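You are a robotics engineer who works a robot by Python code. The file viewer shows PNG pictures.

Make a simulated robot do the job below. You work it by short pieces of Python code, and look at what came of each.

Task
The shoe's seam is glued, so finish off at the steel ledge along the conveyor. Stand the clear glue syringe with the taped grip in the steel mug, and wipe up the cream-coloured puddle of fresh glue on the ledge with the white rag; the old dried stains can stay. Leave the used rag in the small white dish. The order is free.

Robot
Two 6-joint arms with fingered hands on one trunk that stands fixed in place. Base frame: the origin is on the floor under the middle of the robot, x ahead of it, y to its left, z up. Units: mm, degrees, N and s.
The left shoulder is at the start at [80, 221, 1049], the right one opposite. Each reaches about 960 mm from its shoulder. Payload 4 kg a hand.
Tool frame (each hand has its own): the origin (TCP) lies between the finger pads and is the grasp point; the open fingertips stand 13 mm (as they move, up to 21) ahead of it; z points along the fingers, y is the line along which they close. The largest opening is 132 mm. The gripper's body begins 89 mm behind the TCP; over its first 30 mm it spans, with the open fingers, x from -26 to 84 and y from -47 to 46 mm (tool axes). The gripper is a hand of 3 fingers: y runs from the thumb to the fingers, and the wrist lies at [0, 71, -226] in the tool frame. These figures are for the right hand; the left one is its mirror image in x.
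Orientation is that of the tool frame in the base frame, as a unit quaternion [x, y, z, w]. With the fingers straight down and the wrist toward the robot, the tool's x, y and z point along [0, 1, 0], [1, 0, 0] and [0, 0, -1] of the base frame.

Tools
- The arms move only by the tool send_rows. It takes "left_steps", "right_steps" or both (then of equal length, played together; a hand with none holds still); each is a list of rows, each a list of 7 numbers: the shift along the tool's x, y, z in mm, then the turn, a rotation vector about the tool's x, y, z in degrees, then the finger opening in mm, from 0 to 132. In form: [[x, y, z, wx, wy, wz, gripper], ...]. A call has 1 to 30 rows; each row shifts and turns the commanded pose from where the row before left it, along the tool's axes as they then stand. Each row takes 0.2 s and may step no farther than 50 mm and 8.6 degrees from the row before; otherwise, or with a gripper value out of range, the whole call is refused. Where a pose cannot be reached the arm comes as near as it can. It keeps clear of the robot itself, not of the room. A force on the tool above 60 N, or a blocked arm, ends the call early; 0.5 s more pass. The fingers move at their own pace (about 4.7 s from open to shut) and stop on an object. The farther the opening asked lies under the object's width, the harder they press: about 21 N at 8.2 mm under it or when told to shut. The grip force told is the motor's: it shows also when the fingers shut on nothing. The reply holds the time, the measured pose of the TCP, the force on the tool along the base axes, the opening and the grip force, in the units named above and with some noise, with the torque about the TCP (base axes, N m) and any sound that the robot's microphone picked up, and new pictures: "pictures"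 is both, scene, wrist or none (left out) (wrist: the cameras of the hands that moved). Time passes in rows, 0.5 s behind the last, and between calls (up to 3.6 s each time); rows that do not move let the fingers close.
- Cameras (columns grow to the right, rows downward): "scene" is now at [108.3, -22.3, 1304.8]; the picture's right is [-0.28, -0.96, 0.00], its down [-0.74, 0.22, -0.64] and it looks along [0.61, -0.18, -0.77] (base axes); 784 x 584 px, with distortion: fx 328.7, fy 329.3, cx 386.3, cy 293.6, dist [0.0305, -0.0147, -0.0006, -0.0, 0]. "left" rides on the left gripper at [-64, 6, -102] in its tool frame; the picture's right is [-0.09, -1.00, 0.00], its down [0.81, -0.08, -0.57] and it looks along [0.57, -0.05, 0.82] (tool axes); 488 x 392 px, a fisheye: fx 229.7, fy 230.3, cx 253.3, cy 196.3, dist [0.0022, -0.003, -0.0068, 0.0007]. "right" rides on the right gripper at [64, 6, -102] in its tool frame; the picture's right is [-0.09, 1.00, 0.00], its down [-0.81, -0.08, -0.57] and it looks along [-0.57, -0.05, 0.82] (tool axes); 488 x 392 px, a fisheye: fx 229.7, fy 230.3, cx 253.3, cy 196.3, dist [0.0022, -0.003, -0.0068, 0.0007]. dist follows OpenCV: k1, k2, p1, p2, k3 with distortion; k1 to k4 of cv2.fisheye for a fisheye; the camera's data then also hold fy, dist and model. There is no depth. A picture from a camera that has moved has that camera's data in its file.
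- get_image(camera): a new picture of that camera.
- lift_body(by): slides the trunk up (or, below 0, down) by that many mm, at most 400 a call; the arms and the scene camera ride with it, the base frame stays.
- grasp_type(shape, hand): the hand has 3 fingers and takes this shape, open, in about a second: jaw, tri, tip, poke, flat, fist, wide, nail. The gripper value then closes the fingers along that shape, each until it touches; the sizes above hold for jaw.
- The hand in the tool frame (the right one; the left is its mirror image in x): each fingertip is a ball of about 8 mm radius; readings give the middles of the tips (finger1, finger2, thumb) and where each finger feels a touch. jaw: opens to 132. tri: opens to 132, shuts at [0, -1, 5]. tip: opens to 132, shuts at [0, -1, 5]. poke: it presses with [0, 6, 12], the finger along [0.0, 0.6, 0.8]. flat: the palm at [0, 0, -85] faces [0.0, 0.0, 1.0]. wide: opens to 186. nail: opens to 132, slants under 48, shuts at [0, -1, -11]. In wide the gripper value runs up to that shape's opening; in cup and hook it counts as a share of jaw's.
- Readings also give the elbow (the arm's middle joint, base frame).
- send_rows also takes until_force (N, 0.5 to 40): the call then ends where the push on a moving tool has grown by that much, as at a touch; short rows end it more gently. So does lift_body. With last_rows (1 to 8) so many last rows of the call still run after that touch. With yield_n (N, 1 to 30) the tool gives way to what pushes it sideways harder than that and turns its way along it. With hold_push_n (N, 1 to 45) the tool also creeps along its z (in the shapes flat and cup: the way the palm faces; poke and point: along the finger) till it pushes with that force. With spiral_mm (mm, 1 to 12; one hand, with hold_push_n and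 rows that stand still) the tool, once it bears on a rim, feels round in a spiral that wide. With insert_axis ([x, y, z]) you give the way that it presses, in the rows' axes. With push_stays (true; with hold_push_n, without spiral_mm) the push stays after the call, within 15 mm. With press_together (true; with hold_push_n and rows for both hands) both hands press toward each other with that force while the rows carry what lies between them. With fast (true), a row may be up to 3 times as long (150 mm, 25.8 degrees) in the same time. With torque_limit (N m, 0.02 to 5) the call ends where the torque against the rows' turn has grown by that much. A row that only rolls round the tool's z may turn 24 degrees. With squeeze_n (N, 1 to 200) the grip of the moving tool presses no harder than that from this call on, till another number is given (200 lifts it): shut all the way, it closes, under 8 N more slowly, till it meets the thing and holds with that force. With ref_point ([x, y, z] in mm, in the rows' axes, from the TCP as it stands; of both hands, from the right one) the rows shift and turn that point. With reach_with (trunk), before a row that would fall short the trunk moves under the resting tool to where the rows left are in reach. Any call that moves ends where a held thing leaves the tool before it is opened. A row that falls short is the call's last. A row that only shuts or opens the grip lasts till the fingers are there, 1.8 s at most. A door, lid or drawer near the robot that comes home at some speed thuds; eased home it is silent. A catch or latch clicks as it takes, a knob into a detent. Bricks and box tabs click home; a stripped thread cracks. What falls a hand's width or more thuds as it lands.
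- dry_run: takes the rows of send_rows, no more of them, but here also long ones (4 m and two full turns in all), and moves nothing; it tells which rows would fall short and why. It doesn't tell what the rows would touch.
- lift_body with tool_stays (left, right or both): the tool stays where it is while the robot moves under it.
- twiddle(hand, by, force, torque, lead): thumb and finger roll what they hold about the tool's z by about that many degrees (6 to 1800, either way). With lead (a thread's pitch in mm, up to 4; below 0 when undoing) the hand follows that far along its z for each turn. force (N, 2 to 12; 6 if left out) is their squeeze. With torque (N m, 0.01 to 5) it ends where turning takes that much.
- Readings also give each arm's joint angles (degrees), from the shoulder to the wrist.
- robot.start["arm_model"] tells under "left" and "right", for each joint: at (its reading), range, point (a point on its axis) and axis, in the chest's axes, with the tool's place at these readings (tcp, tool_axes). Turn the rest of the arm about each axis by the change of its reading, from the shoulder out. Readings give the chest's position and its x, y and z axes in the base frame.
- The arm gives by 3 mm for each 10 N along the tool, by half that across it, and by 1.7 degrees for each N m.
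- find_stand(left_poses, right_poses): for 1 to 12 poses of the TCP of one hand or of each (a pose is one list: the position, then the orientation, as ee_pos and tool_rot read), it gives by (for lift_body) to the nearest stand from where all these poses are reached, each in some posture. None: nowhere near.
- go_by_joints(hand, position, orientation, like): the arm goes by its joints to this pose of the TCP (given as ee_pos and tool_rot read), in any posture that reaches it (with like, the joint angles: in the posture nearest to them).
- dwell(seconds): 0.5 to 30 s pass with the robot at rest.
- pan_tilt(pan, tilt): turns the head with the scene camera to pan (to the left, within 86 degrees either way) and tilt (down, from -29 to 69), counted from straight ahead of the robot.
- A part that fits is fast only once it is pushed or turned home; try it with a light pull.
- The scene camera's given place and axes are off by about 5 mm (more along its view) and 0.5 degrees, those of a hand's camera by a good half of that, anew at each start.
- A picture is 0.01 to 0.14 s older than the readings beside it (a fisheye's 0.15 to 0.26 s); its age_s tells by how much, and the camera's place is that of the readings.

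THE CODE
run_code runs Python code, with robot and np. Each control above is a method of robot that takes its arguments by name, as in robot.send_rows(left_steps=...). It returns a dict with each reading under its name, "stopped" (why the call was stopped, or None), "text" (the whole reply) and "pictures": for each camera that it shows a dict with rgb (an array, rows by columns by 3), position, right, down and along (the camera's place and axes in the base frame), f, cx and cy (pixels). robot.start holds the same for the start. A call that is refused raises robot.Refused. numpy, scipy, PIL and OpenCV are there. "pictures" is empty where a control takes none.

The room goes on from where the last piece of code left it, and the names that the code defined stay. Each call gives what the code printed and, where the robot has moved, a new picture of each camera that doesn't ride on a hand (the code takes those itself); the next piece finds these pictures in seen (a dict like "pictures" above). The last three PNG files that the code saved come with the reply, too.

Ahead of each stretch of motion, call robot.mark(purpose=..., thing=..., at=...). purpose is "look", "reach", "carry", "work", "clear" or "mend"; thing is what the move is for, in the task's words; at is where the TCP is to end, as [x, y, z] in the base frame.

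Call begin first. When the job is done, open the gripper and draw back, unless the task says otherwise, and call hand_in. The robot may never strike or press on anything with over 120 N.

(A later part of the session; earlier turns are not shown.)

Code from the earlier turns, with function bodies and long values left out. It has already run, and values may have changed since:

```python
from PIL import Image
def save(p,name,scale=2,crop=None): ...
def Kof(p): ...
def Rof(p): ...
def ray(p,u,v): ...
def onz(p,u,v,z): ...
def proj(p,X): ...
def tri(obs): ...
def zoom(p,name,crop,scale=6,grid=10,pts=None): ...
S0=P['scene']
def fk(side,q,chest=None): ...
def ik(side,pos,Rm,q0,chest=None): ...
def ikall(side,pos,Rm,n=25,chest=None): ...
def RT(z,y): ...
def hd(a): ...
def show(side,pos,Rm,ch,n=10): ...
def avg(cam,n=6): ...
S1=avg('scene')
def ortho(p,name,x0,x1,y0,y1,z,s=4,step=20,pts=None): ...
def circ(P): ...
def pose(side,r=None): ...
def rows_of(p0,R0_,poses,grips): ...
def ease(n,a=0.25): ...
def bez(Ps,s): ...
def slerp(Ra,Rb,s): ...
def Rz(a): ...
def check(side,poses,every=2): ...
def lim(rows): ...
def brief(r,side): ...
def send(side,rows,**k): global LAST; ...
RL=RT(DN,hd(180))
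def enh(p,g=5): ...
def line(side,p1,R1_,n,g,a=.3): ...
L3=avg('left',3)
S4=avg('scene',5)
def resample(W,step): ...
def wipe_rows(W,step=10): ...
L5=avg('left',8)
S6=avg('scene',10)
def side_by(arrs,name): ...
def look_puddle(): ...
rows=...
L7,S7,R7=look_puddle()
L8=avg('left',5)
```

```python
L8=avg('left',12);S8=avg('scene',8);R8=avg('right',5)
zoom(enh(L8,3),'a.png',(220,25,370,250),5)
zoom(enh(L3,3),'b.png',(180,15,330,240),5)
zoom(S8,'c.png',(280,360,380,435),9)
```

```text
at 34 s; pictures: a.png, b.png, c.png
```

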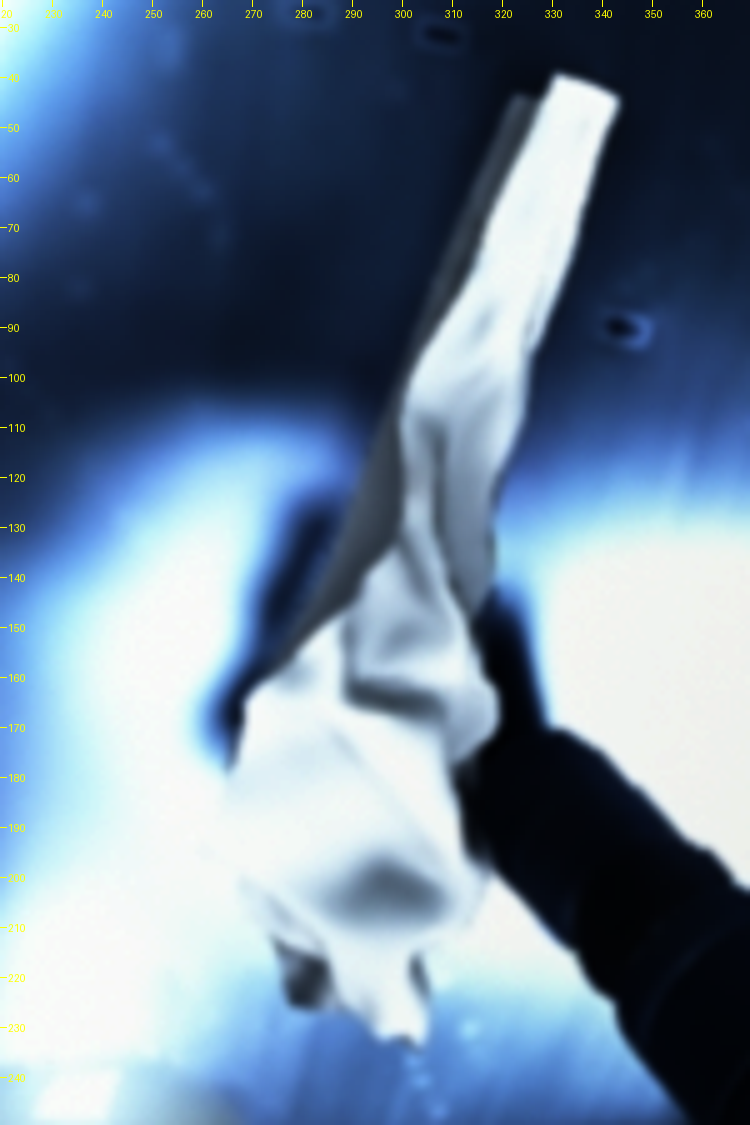

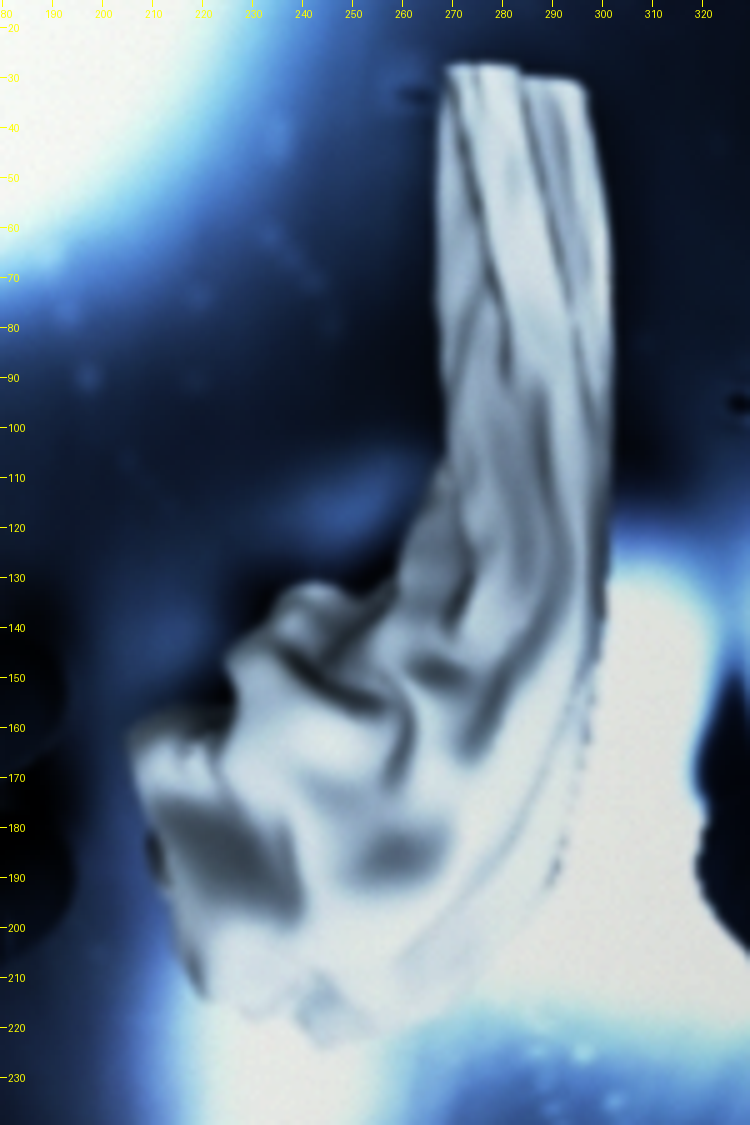

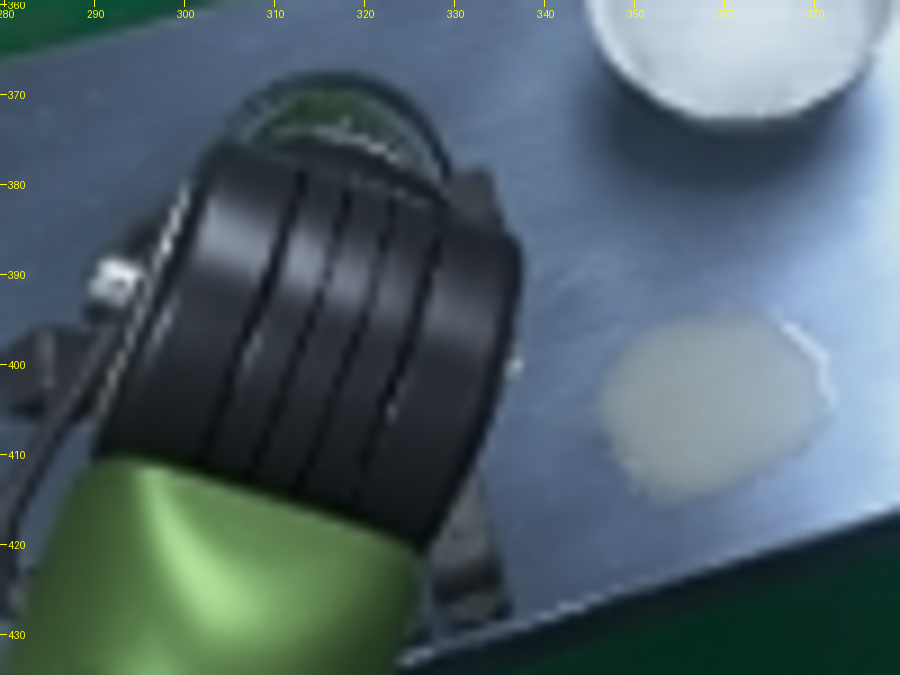

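```python
robot.mark(purpose="mend",thing="white rag",at=[479,38,769])
r=send('left',line('left',[479,38,769],RL,4,68))
L9=avg('left',10);S9=avg('scene',4)
save(L9,'a.png');ortho(L9,'b.png',390,560,-120,150,758,4,10);zoom(enh(L9,3),'c.png',(190,25,340,250),5)
```

```text
stopped None clock 35.5 chest [3.1, -0.3, 1348.6]
  left_ee_pos: [479.2, 37.5, 767.9]
  left_tool_rot: [-0.707, 0.708, 0.001, -0.002]
  left_ft_force: [0.1, 0.1, 1.0]
  left_ft_torque: [0.03, 0.02, 0.01]
  left_grip_width: 66.8
  left_grip_force: 0.1
  left_shape: jaw
  left_fingertips: [[-12.8, 42.0, 4.2], [11.8, 41.4, 4.9], [0.3, -43.2, 4.2]]
  left_joint angles: [-29.3, -1.1, 0.0, 101.2, -20.1, -65.2, -148.1]
  left_elbow: [106.4, 204.5, 972.2]
  left joints allow a turn about the tool's z of: [10.0, -90.0]
at 35 s; pictures: scene, a.png, b.png, c.png
```

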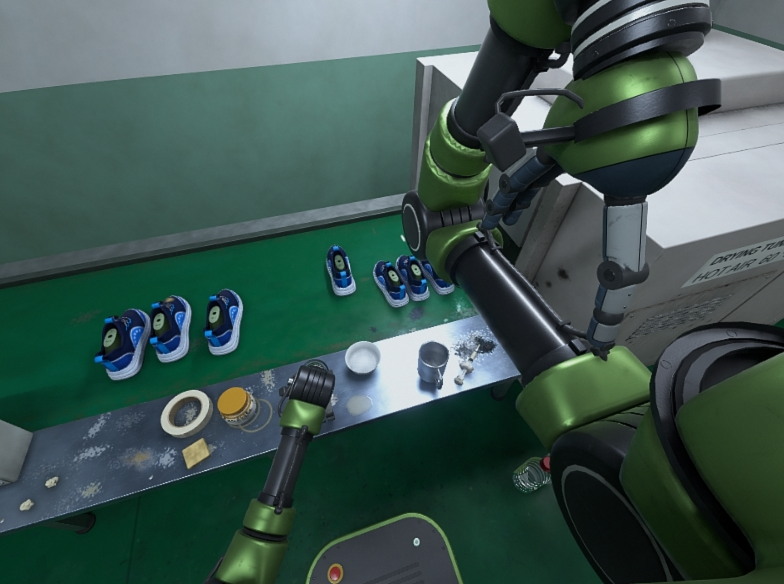

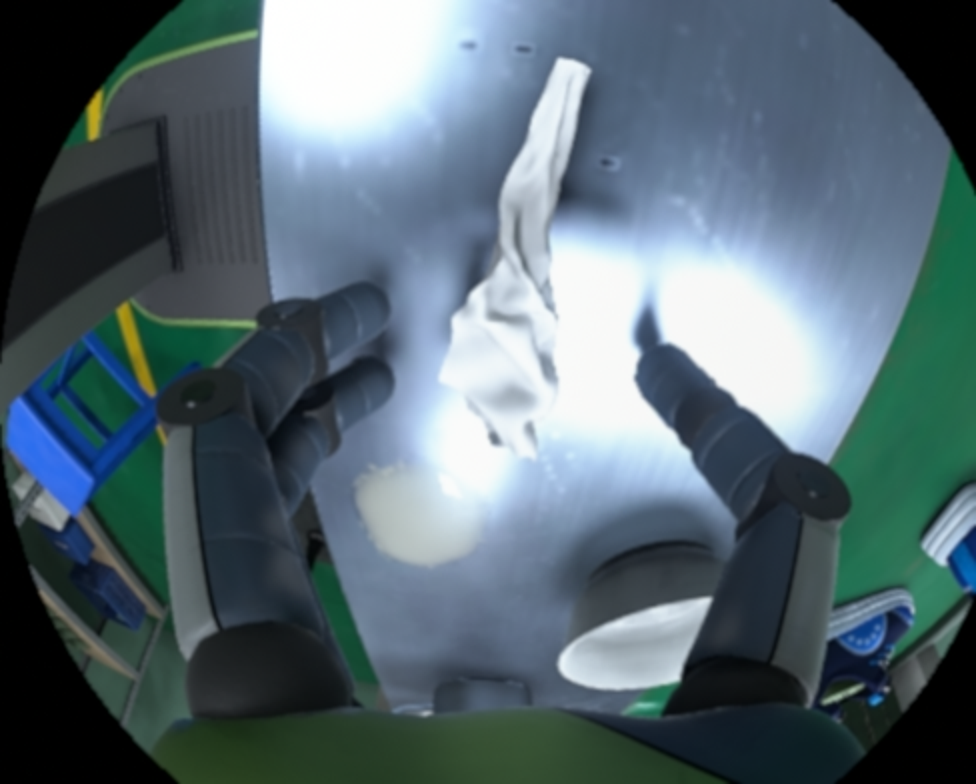

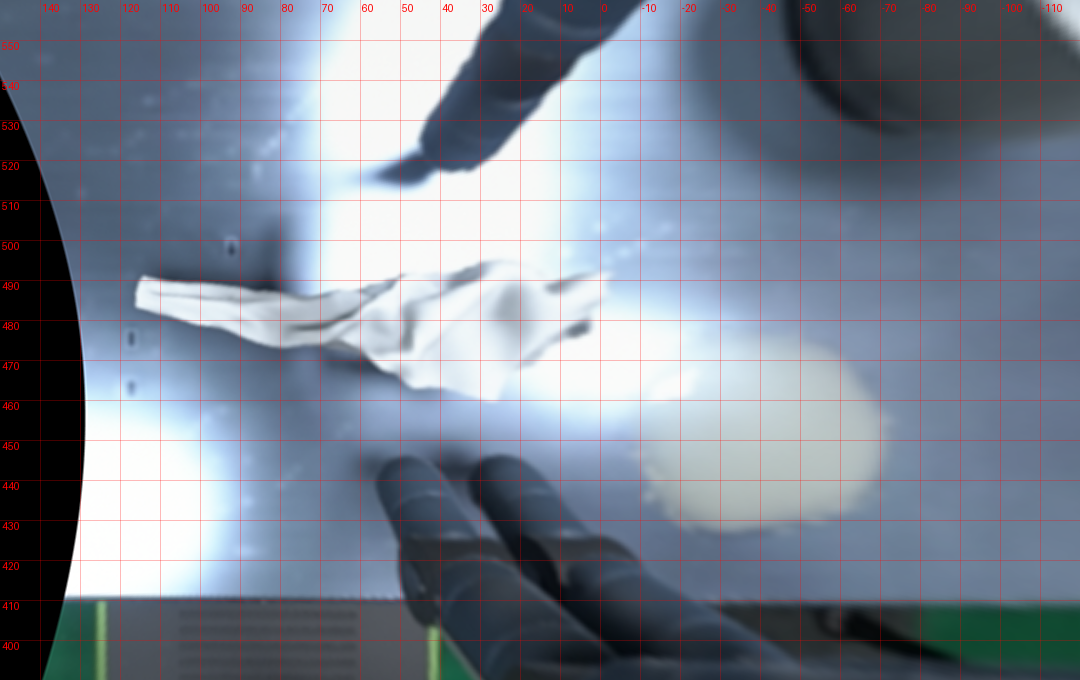

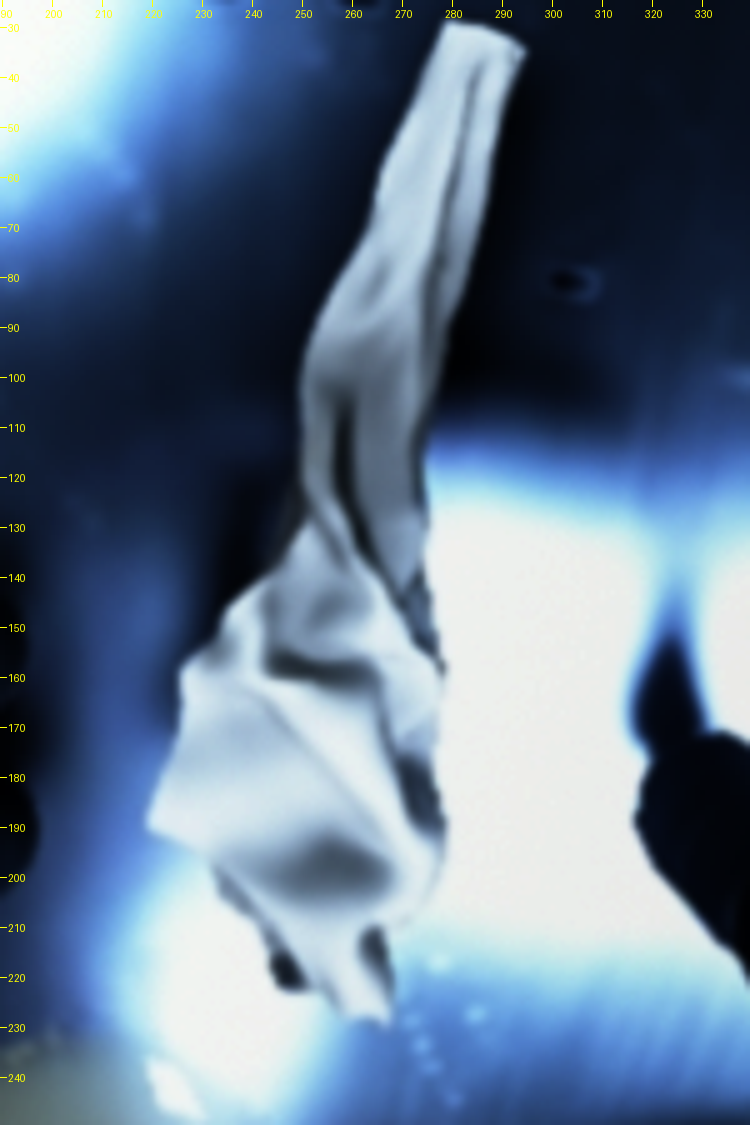

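```python
F=dict(spot=((344,90),(302.5,81)),spot2=((308,31.5),(261.5,24.5)),speck=((313.5,230),(285,227.5)),
 tailL=((331,39.5),(279,29.3)),dim0=((316.5,88),(264.5,80.5)),fold=((289,162),(242.5,157.5)),cornerL=((268.5,163),(225.5,158)),
 dimple=((297,202.5),(255.5,198.5)),dim1=((301,152),(254.5,145.5)),end=((304,234),(267,229.5)),low=((280,222),(246.5,219.5)),junction=((299.5,133),(251,128)))
for n,(a,b) in F.items(): print(n,tri([(L8,*a),(L9,*b)]))
```

```text
spot (array([500.83,  90.74, 742.9 ]), [0.1, 0.1])
spot2 (array([475.81, 119.02, 741.94]), [0.3, 0.3])
speck (array([508.08, -14.62, 740.95]), [0.5, 0.5])
tailL (array([483.56, 115.39, 758.27]), [0.3, 0.3])
dim0 (array([479.33,  90.51, 762.59]), [0.1, 0.1])
fold (array([472.33,  52.13, 765.22]), [0.4, 0.4])
cornerL (array([463.07,  47.16, 757.85]), [0.1, 0.1])
dimple (array([481.11,  28.72, 766.62]), [0.5, 0.5])
dim1 (array([477.8 ,  57.9 , 763.25]), [0.0, 0.0])
end (array([490.08,   7.43, 768.59]), [0.1, 0.1])
low (array([477.79,   0.14, 751.35]), [0.7, 0.7])
junction (array([475.29,  67.16, 762.78]), [0.4, 0.4])
at 35 s; pictures: none, as the robot has not moved
```

```python
robot.mark(purpose="mend",thing="white rag",at=[479,38,773])
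rows=line('left',[478.5,38,773],RL,2,[55,45],0)+[[0,0,0,0,0,0,18]]
r=send('left',rows)
L10=avg('left',5)
save(L10,'a.png');zoom(enh(L10,2),'c.png',(190,25,340,250),5)
```

```text
stopped None clock 37.7 chest [3.1, -0.3, 1348.6]
  left_ee_pos: [478.3, 38.2, 772.5]
  left_tool_rot: [-0.707, 0.708, -0.003, 0.002]
  left_ft_force: [-0.3, -0.4, 0.3]
  left_ft_torque: [0.01, 0.0, 0.01]
  left_grip_width: 12.8
  left_grip_force: 2.5
  left_shape: jaw
  left_fingertips: [[-12.2, 9.5, 2.3], [12.3, 10.6, 2.4], [0.2, -10.1, 0.8]]
  left_joint angles: [-29.3, -1.5, 0.0, 102.2, -20.2, -65.5, -148.2]
  left_elbow: [108.4, 205.5, 971.4]
  left joints allow a turn about the tool's z of: [10.0, -80.0]
at 38 s; pictures: scene, a.png, c.png
```

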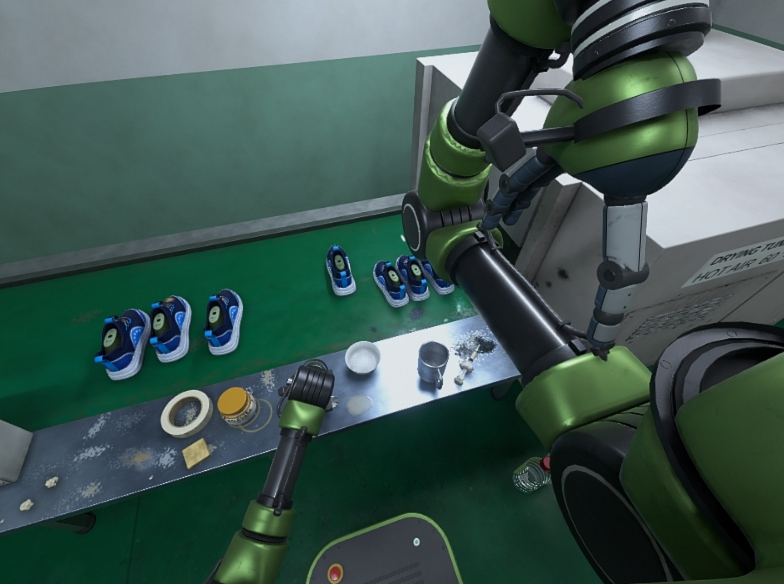

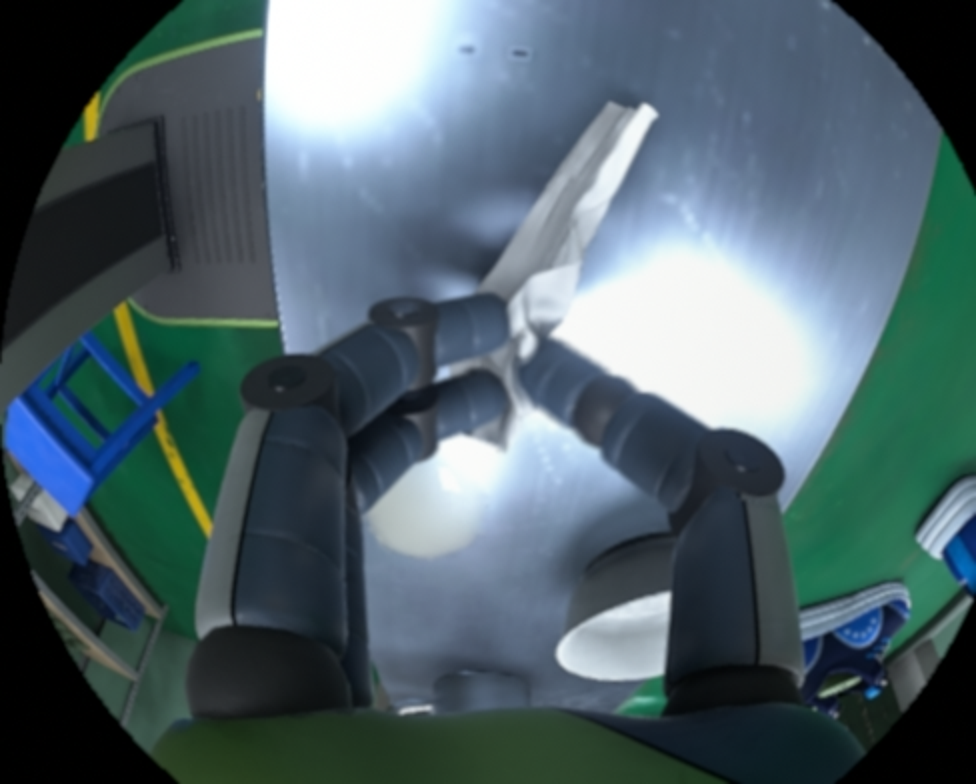

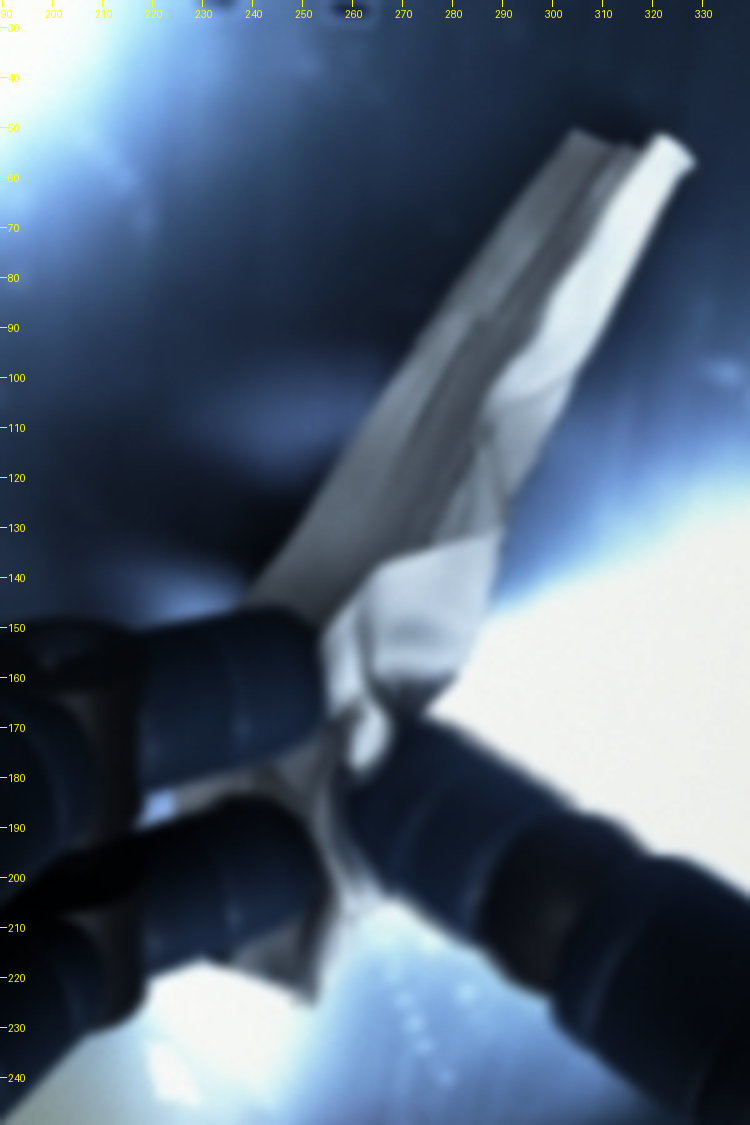

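```python
r=send('left',[[0,0,0,0,0,0,0]])
L11=avg('left',4);zoom(L11,'c.png',(170,25,360,260),4)
robot.mark(purpose="work",thing="puddle of fresh glue",at=[452,-45,766])
rows=[[0,0,0,0,0,0,0]]*2+wipe_rows([[468,10],[457,-18],[452,-45]],8)
r=send('left',rows,hold_push_n=6)
L12=avg('left',5);save(L12,'a.png');zoom(L12,'b.png',(170,25,360,260),4)
```

```text
stopped None clock 39.0 chest [3.1, -0.3, 1348.6]
  left_ee_pos: [478.3, 38.2, 772.5]
  left_tool_rot: [-0.707, 0.708, -0.003, 0.002]
  left_ft_force: [0.3, 0.6, 0.1]
  left_mean force: [0.01, -0.12, -0.33]
  left_ft_torque: [0.01, 0.03, -0.01]
  left_grip_width: 8.3
  left_grip_force: 21.1
  left_shape: jaw
  left_fingertips: [[-12.3, 6.4, 1.8], [11.8, 6.3, 2.9], [-0.4, -5.5, -0.5]]
  left_joint angles: [-29.3, -1.5, 0.0, 102.2, -20.2, -65.5, -148.2]
  left_elbow: [108.4, 205.5, 971.4]
  left joints allow a turn about the tool's z of: [10.0, -80.0]
stopped None clock 42.2 chest [2.5, -0.3, 1348.7]
  left_ee_pos: [452.4, -44.3, 761.8]
  left_tool_rot: [-0.707, 0.708, -0.004, 0.002]
  left_ft_force: [0.5, 1.6, 6.3]
  left_ft_torque: [-0.02, 0.03, -0.01]
  left_grip_width: 6.7
  left_grip_force: 21.1
  left_shape: jaw
  left_fingertips: [[-11.5, 6.8, 3.0], [11.8, 6.3, 2.9], [-0.4, -5.5, -0.5]]
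  left_joint angles: [-41.6, 2.6, 0.0, 95.9, -27.5, -68.2, -135.1]
  left_elbow: [118.6, 183.5, 976.3]
  left joints allow a turn about the tool's z of: [30.0, -80.0]
at 42 s; pictures: scene, c.png, a.png, b.png
```

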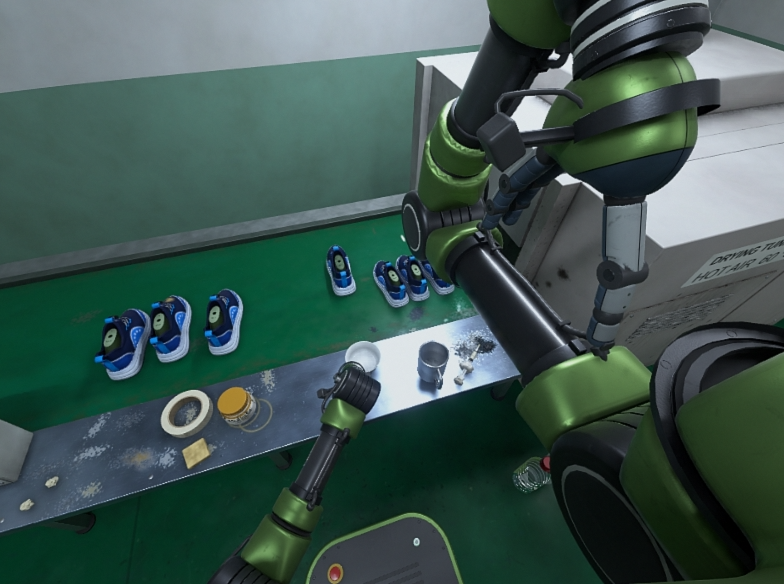

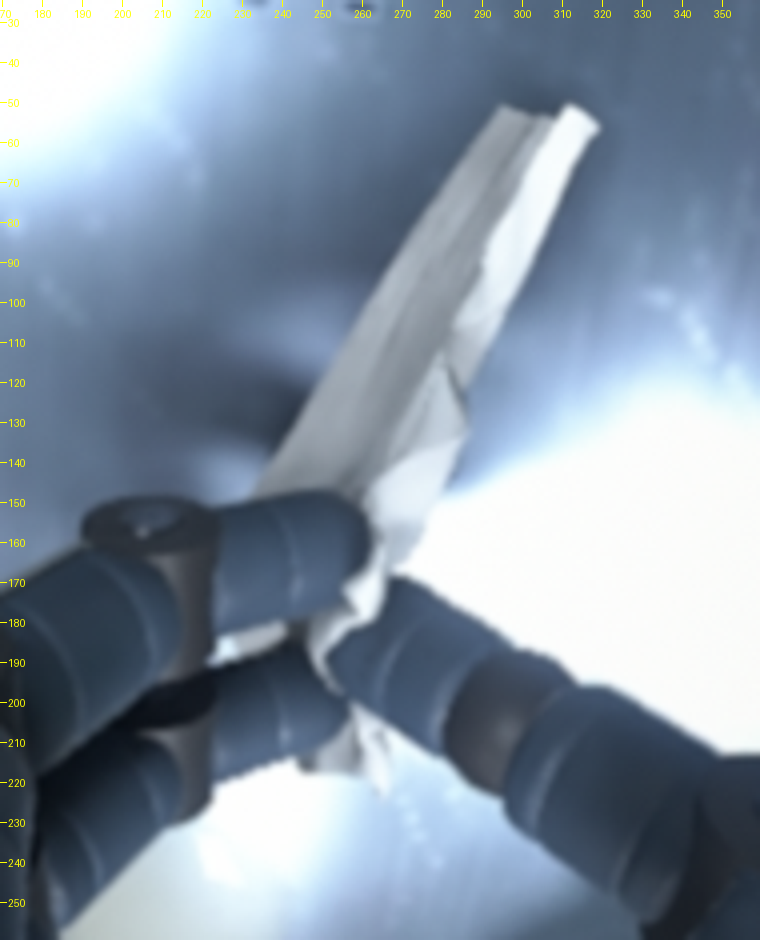

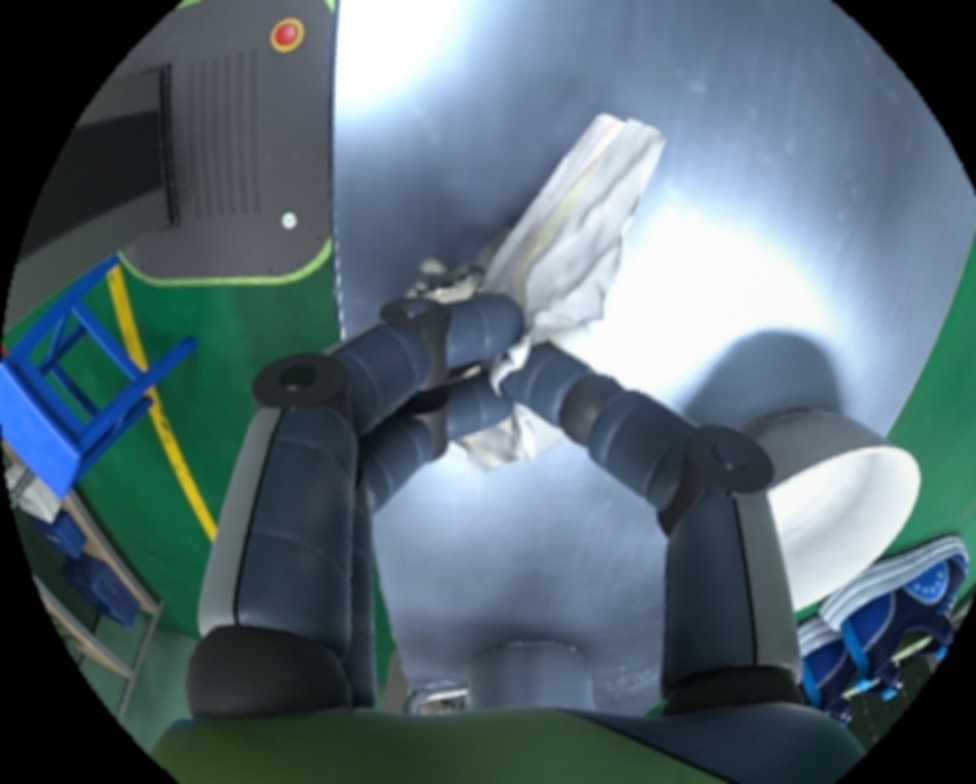

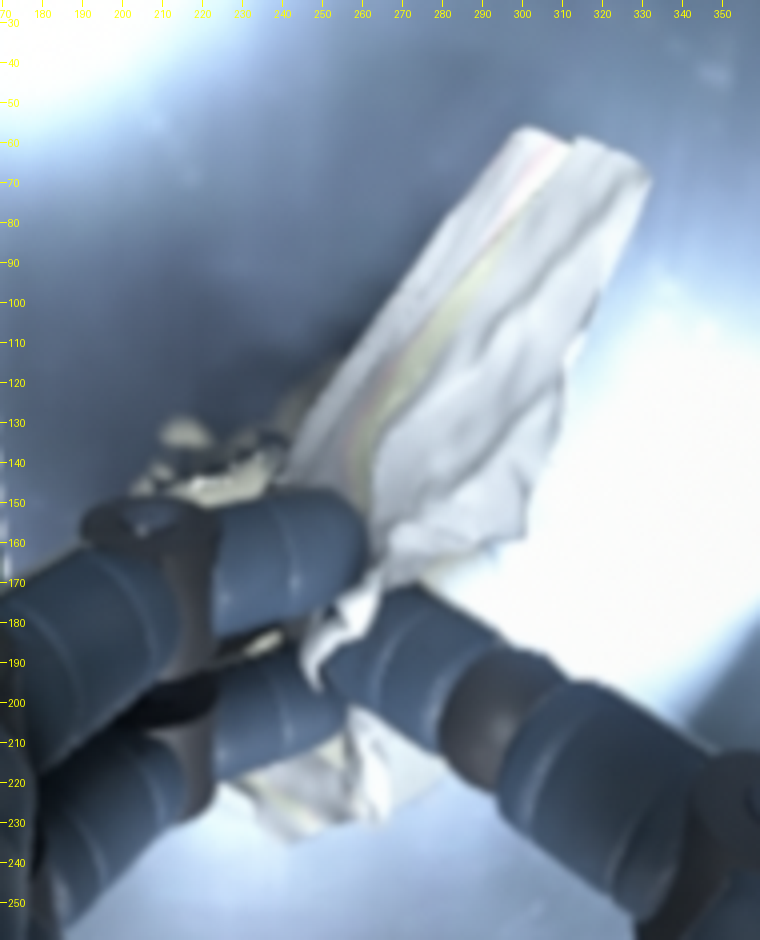

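```python
robot.mark(purpose="work",thing="puddle of fresh glue",at=[456,35,762])
rows=wipe_rows([[450,-70],[441,-80],[432,-62],[431,-35],[437,-16],[456,-12],[470,-30],[470,-62],[462,-80],[453,-65],[451,-30],[454,5],[456,35]],10.6)
print(lim(rows))
r=send('left',rows,hold_push_n=6)
L13,S13,R13=look_puddle()
zoom(L13,'c.png',(150,25,360,300),4)
```

```text
(31, np.float64(10.5), np.float64(0.0))
Traceback (most recent call last):
  File "code29", line 5, in <module>
    r=send('left',rows,hold_push_n=6)
  File "code11", line 33, in send
    r=robot.send_rows(**{side+'_steps':rows},**k);LAST=r;brief(r,side);return r
Refused: the rows must be a list of 1 to 30 entries
at 42 s; pictures: none, as the robot has not moved
```

```python
_wr=wipe_rows
def wipe_rows(W,step=10):
    while True:
        rows=_wr(W,step)
        if len(rows)<=30: return rows
        step*=1.02
rows=wipe_rows([[450,-70],[441,-80],[432,-62],[431,-35],[437,-16],[456,-12],[470,-30],[470,-62],[462,-80],[453,-65],[451,-30],[454,5],[456,35]],10.6)
print(lim(rows))
r=send('left',rows,hold_push_n=6)
L13,S13,R13=look_puddle()
zoom(L13,'c.png',(150,25,360,300),4)
```

```text
(30, np.float64(10.8), np.float64(0.0))
stopped None clock 48.8 chest [1.9, -0.2, 1348.5]
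  left_ee_pos: [455.4, 32.5, 761.8]
  left_tool_rot: [-0.707, 0.707, -0.005, 0.0]
  left_ft_force: [0.4, -1.9, 4.9]
  left_ft_torque: [-0.09, 0.02, 0.04]
  left_grip_width: 6.7
  left_grip_force: 21.1
  left_shape: jaw
  left_fingertips: [[-11.5, 6.8, 3.0], [11.8, 6.3, 2.9], [-0.4, -5.5, -0.5]]
  left_joint angles: [-31.7, -4.1, 0.0, 103.3, -21.8, -64.6, -145.0]
  left_elbow: [86.4, 215.7, 968.3]
  left joints allow a turn about the tool's z of: [20.0, -80.0]
[145.17 160.73 170.9 ] [ 87.67 108.67 137.12]
at 49 s; pictures: scene, a.png, b.png, c.png
```

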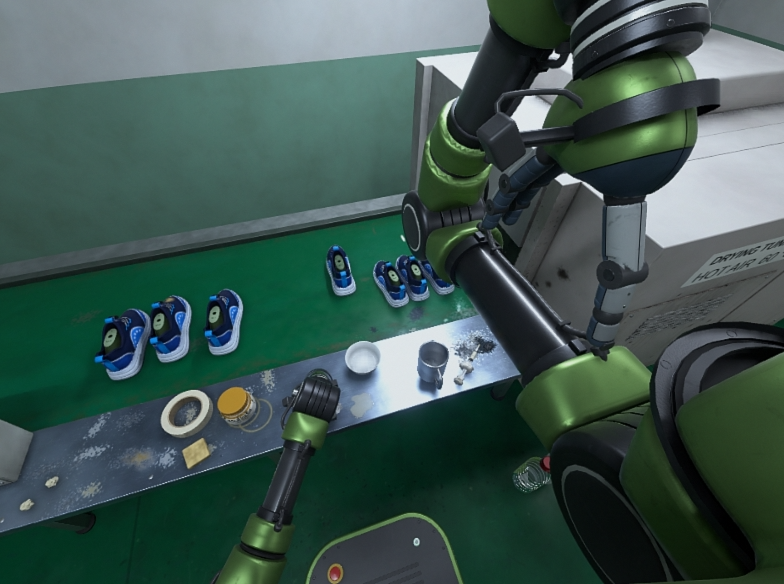

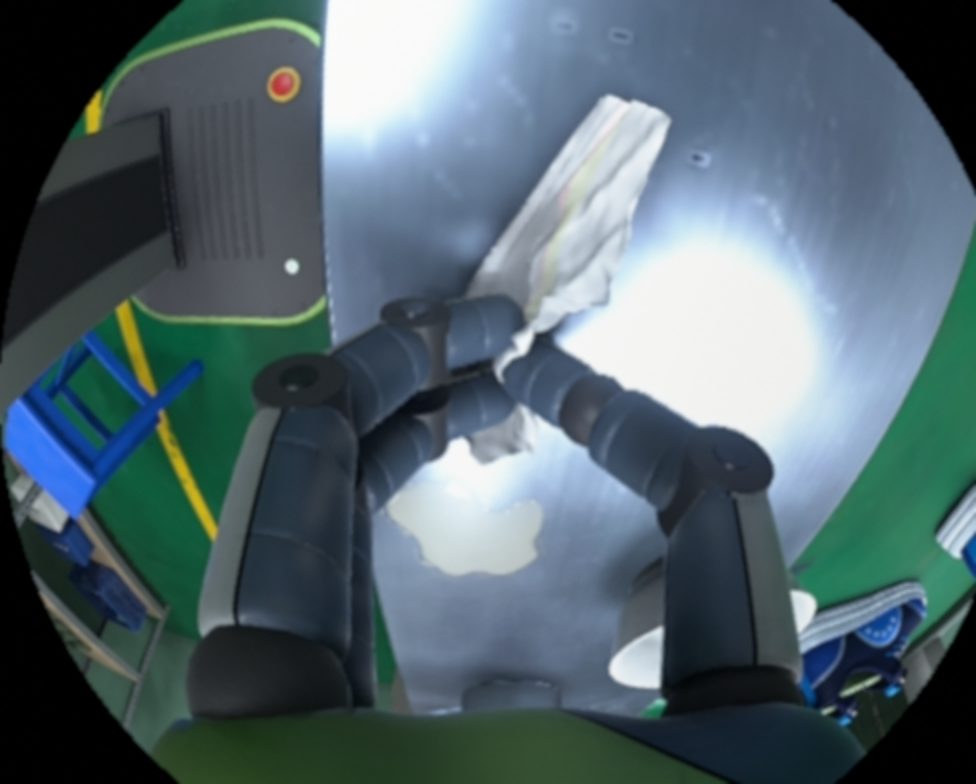

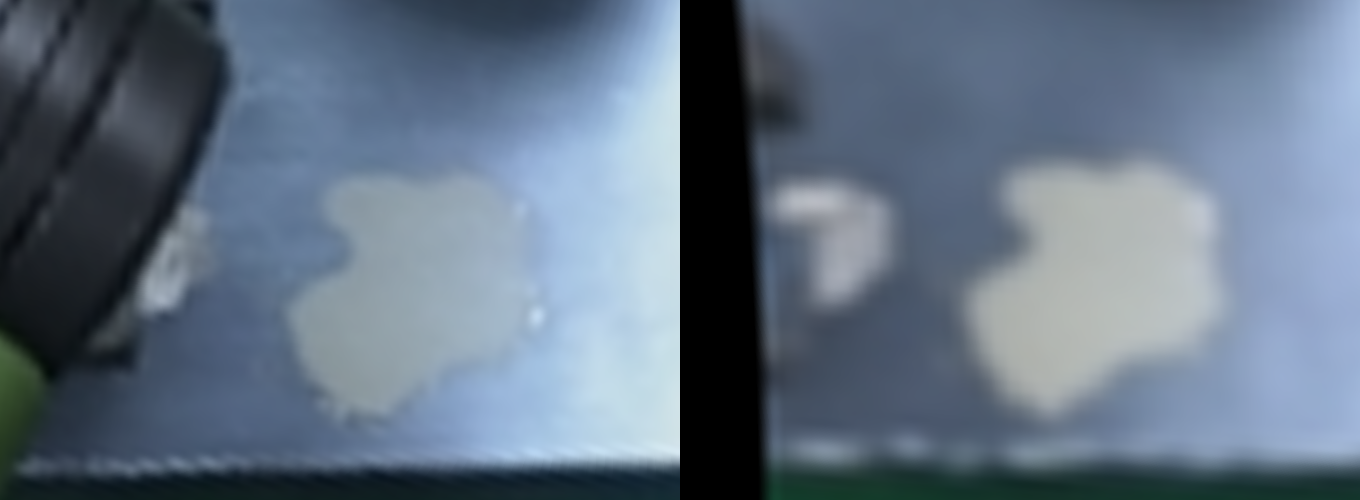

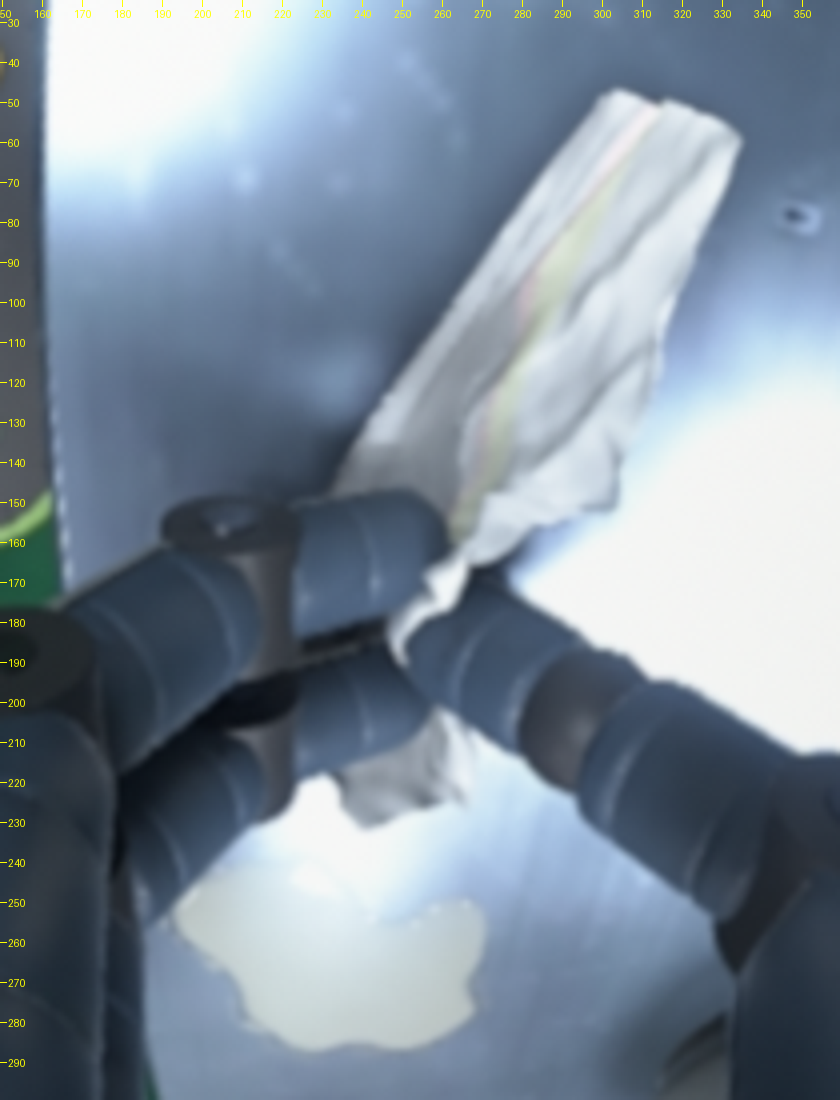

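```python
A=[ortho(X,None,400,500,-100,20,750.3,4,10) for X in (L3,L5,L9)]
B=[ortho(X,None,400,500,-100,20,750.3,4,10) for X in (L10,L12,L13)]
Image.fromarray(np.concatenate([np.concatenate(A,1),np.concatenate(B,1)],0)).save('a.png')
A=[ortho(X,None,400,500,-100,20,750.3,4,10) for X in (S0,S1,S6)]
B=[ortho(X,None,400,500,-100,20,750.3,4,10) for X in (S7,S9,S13)]
Image.fromarray(np.concatenate([np.concatenate(A,1),np.concatenate(B,1)],0)).save('b.png')
def area(S):
    a=ortho(S,None,410,500,-100,-5,750.3,2,10).astype(float);m=(a[...,2]-a[...,1])<18
    return m.sum()/4,np.median(a[m],0) if m.any() else None
for S in (S0,S1,S4,S6,S7,S9,S13): print(area(S))
```

```text
(np.float64(2186.0), array([159., 171., 173.]))
(np.float64(2108.0), array([159., 172., 175.]))
(np.float64(2154.0), array([158., 171., 174.]))
(np.float64(2380.0), array([144., 158., 165.]))
(np.float64(2280.25), array([142., 157., 164.]))
(np.float64(2244.75), array([142., 157., 165.]))
(np.float64(2291.25), array([146., 161., 171.]))
at 49 s; pictures: a.png, b.png
```

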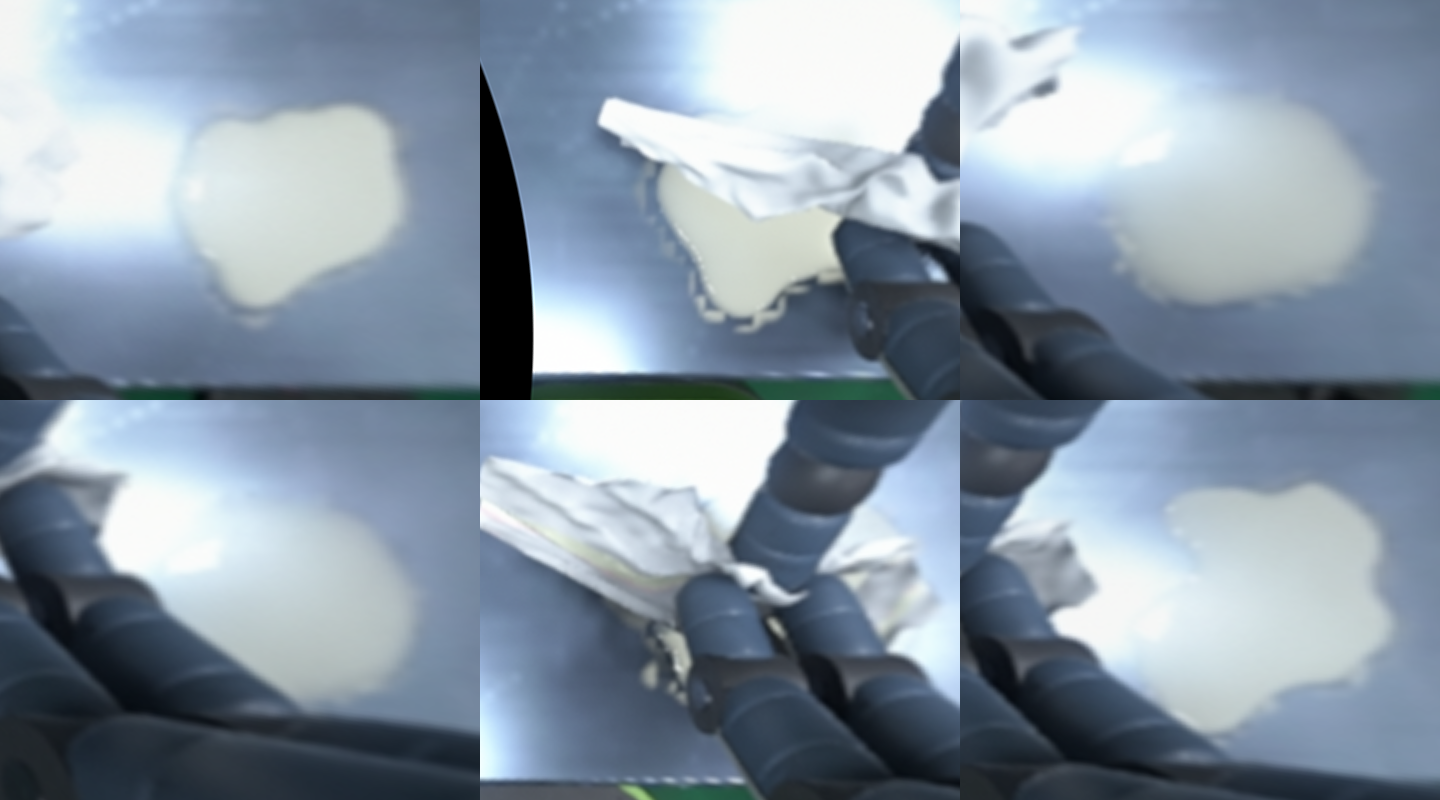

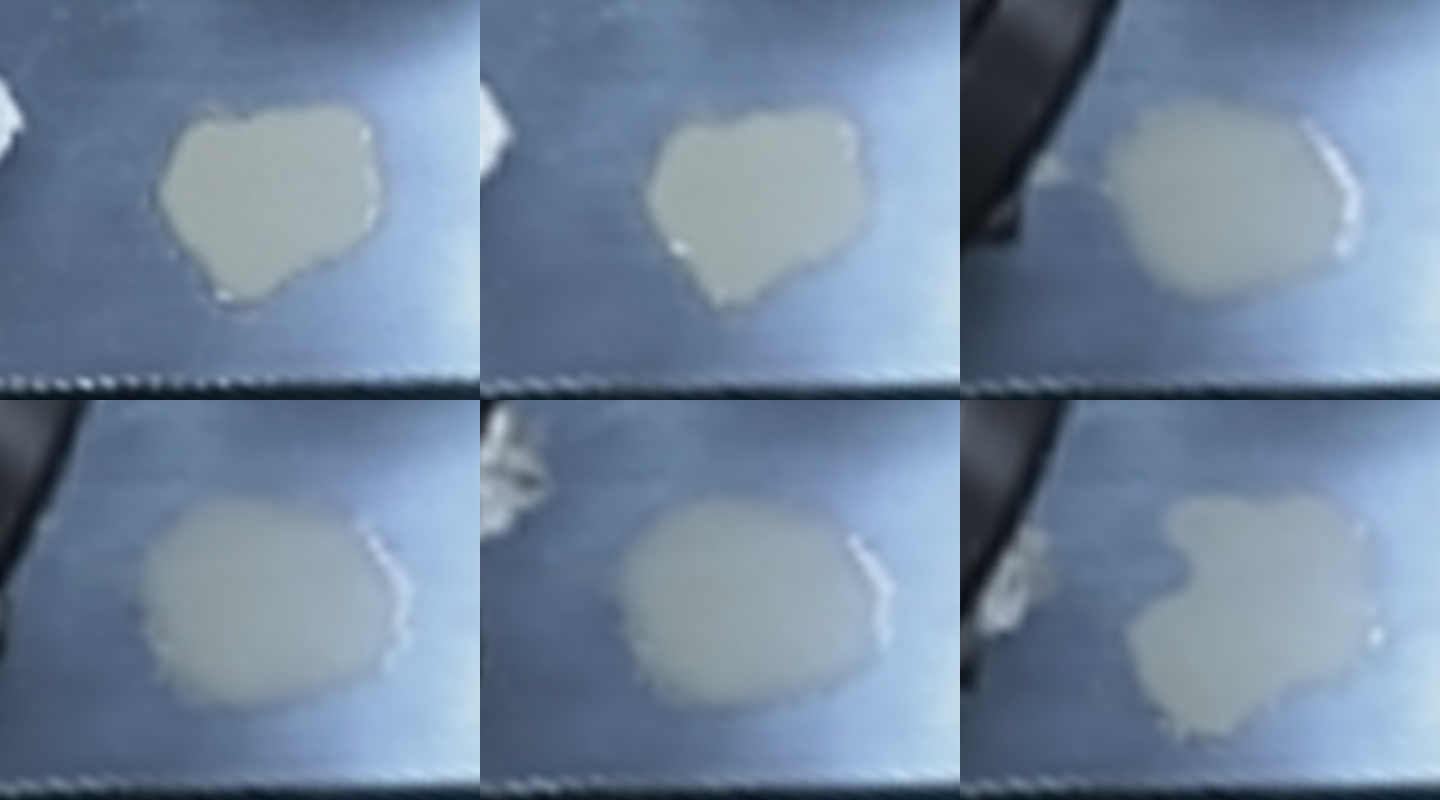

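```python
robot.mark(purpose="work",thing="puddle of fresh glue",at=[456,32,762])
W=[[445,0]]
for k in range(0,25):
    a=np.radians(150+45*k); cy=-42-22*np.sin(np.pi*k/24)
    W.append([449+21*np.cos(a),cy+20*np.sin(a)])
W=W[:-2]+[[458,-10],[456,32]]
rows=wipe_rows(W,14);print(lim(rows))
r=send('left',rows,hold_push_n=12)
L14,S14,R14=look_puddle();print(area(S14))
zoom(L14,'c.png',(150,25,360,300),4)
```

```text
(30, np.float64(16.4), np.float64(0.0))
stopped None clock 55.4 chest [1.4, -0.5, 1348.5]
  left_ee_pos: [457.1, 30.5, 761.8]
  left_tool_rot: [-0.707, 0.708, -0.006, 0.001]
  left_ft_force: [1.1, -4.1, 12.0]
  left_ft_torque: [-0.05, 0.02, 0.01]
  left_grip_width: 7.3
  left_grip_force: 21.3
  left_shape: jaw
  left_fingertips: [[-11.5, 6.4, 2.5], [11.8, 6.3, 2.9], [-0.4, -5.5, -0.5]]
  left_joint angles: [-31.7, -3.8, 0.0, 102.8, -21.8, -64.3, -144.8]
  left_elbow: [90.2, 216.0, 973.5]
  left joints allow a turn about the tool's z of: [20.0, -90.0]
[139.9  156.53 168.7 ] [ 87.25 108.   136.38]
(np.float64(1589.75), array([136., 153., 165.]))
at 55 s; pictures: scene, a.png, b.png, c.png
```

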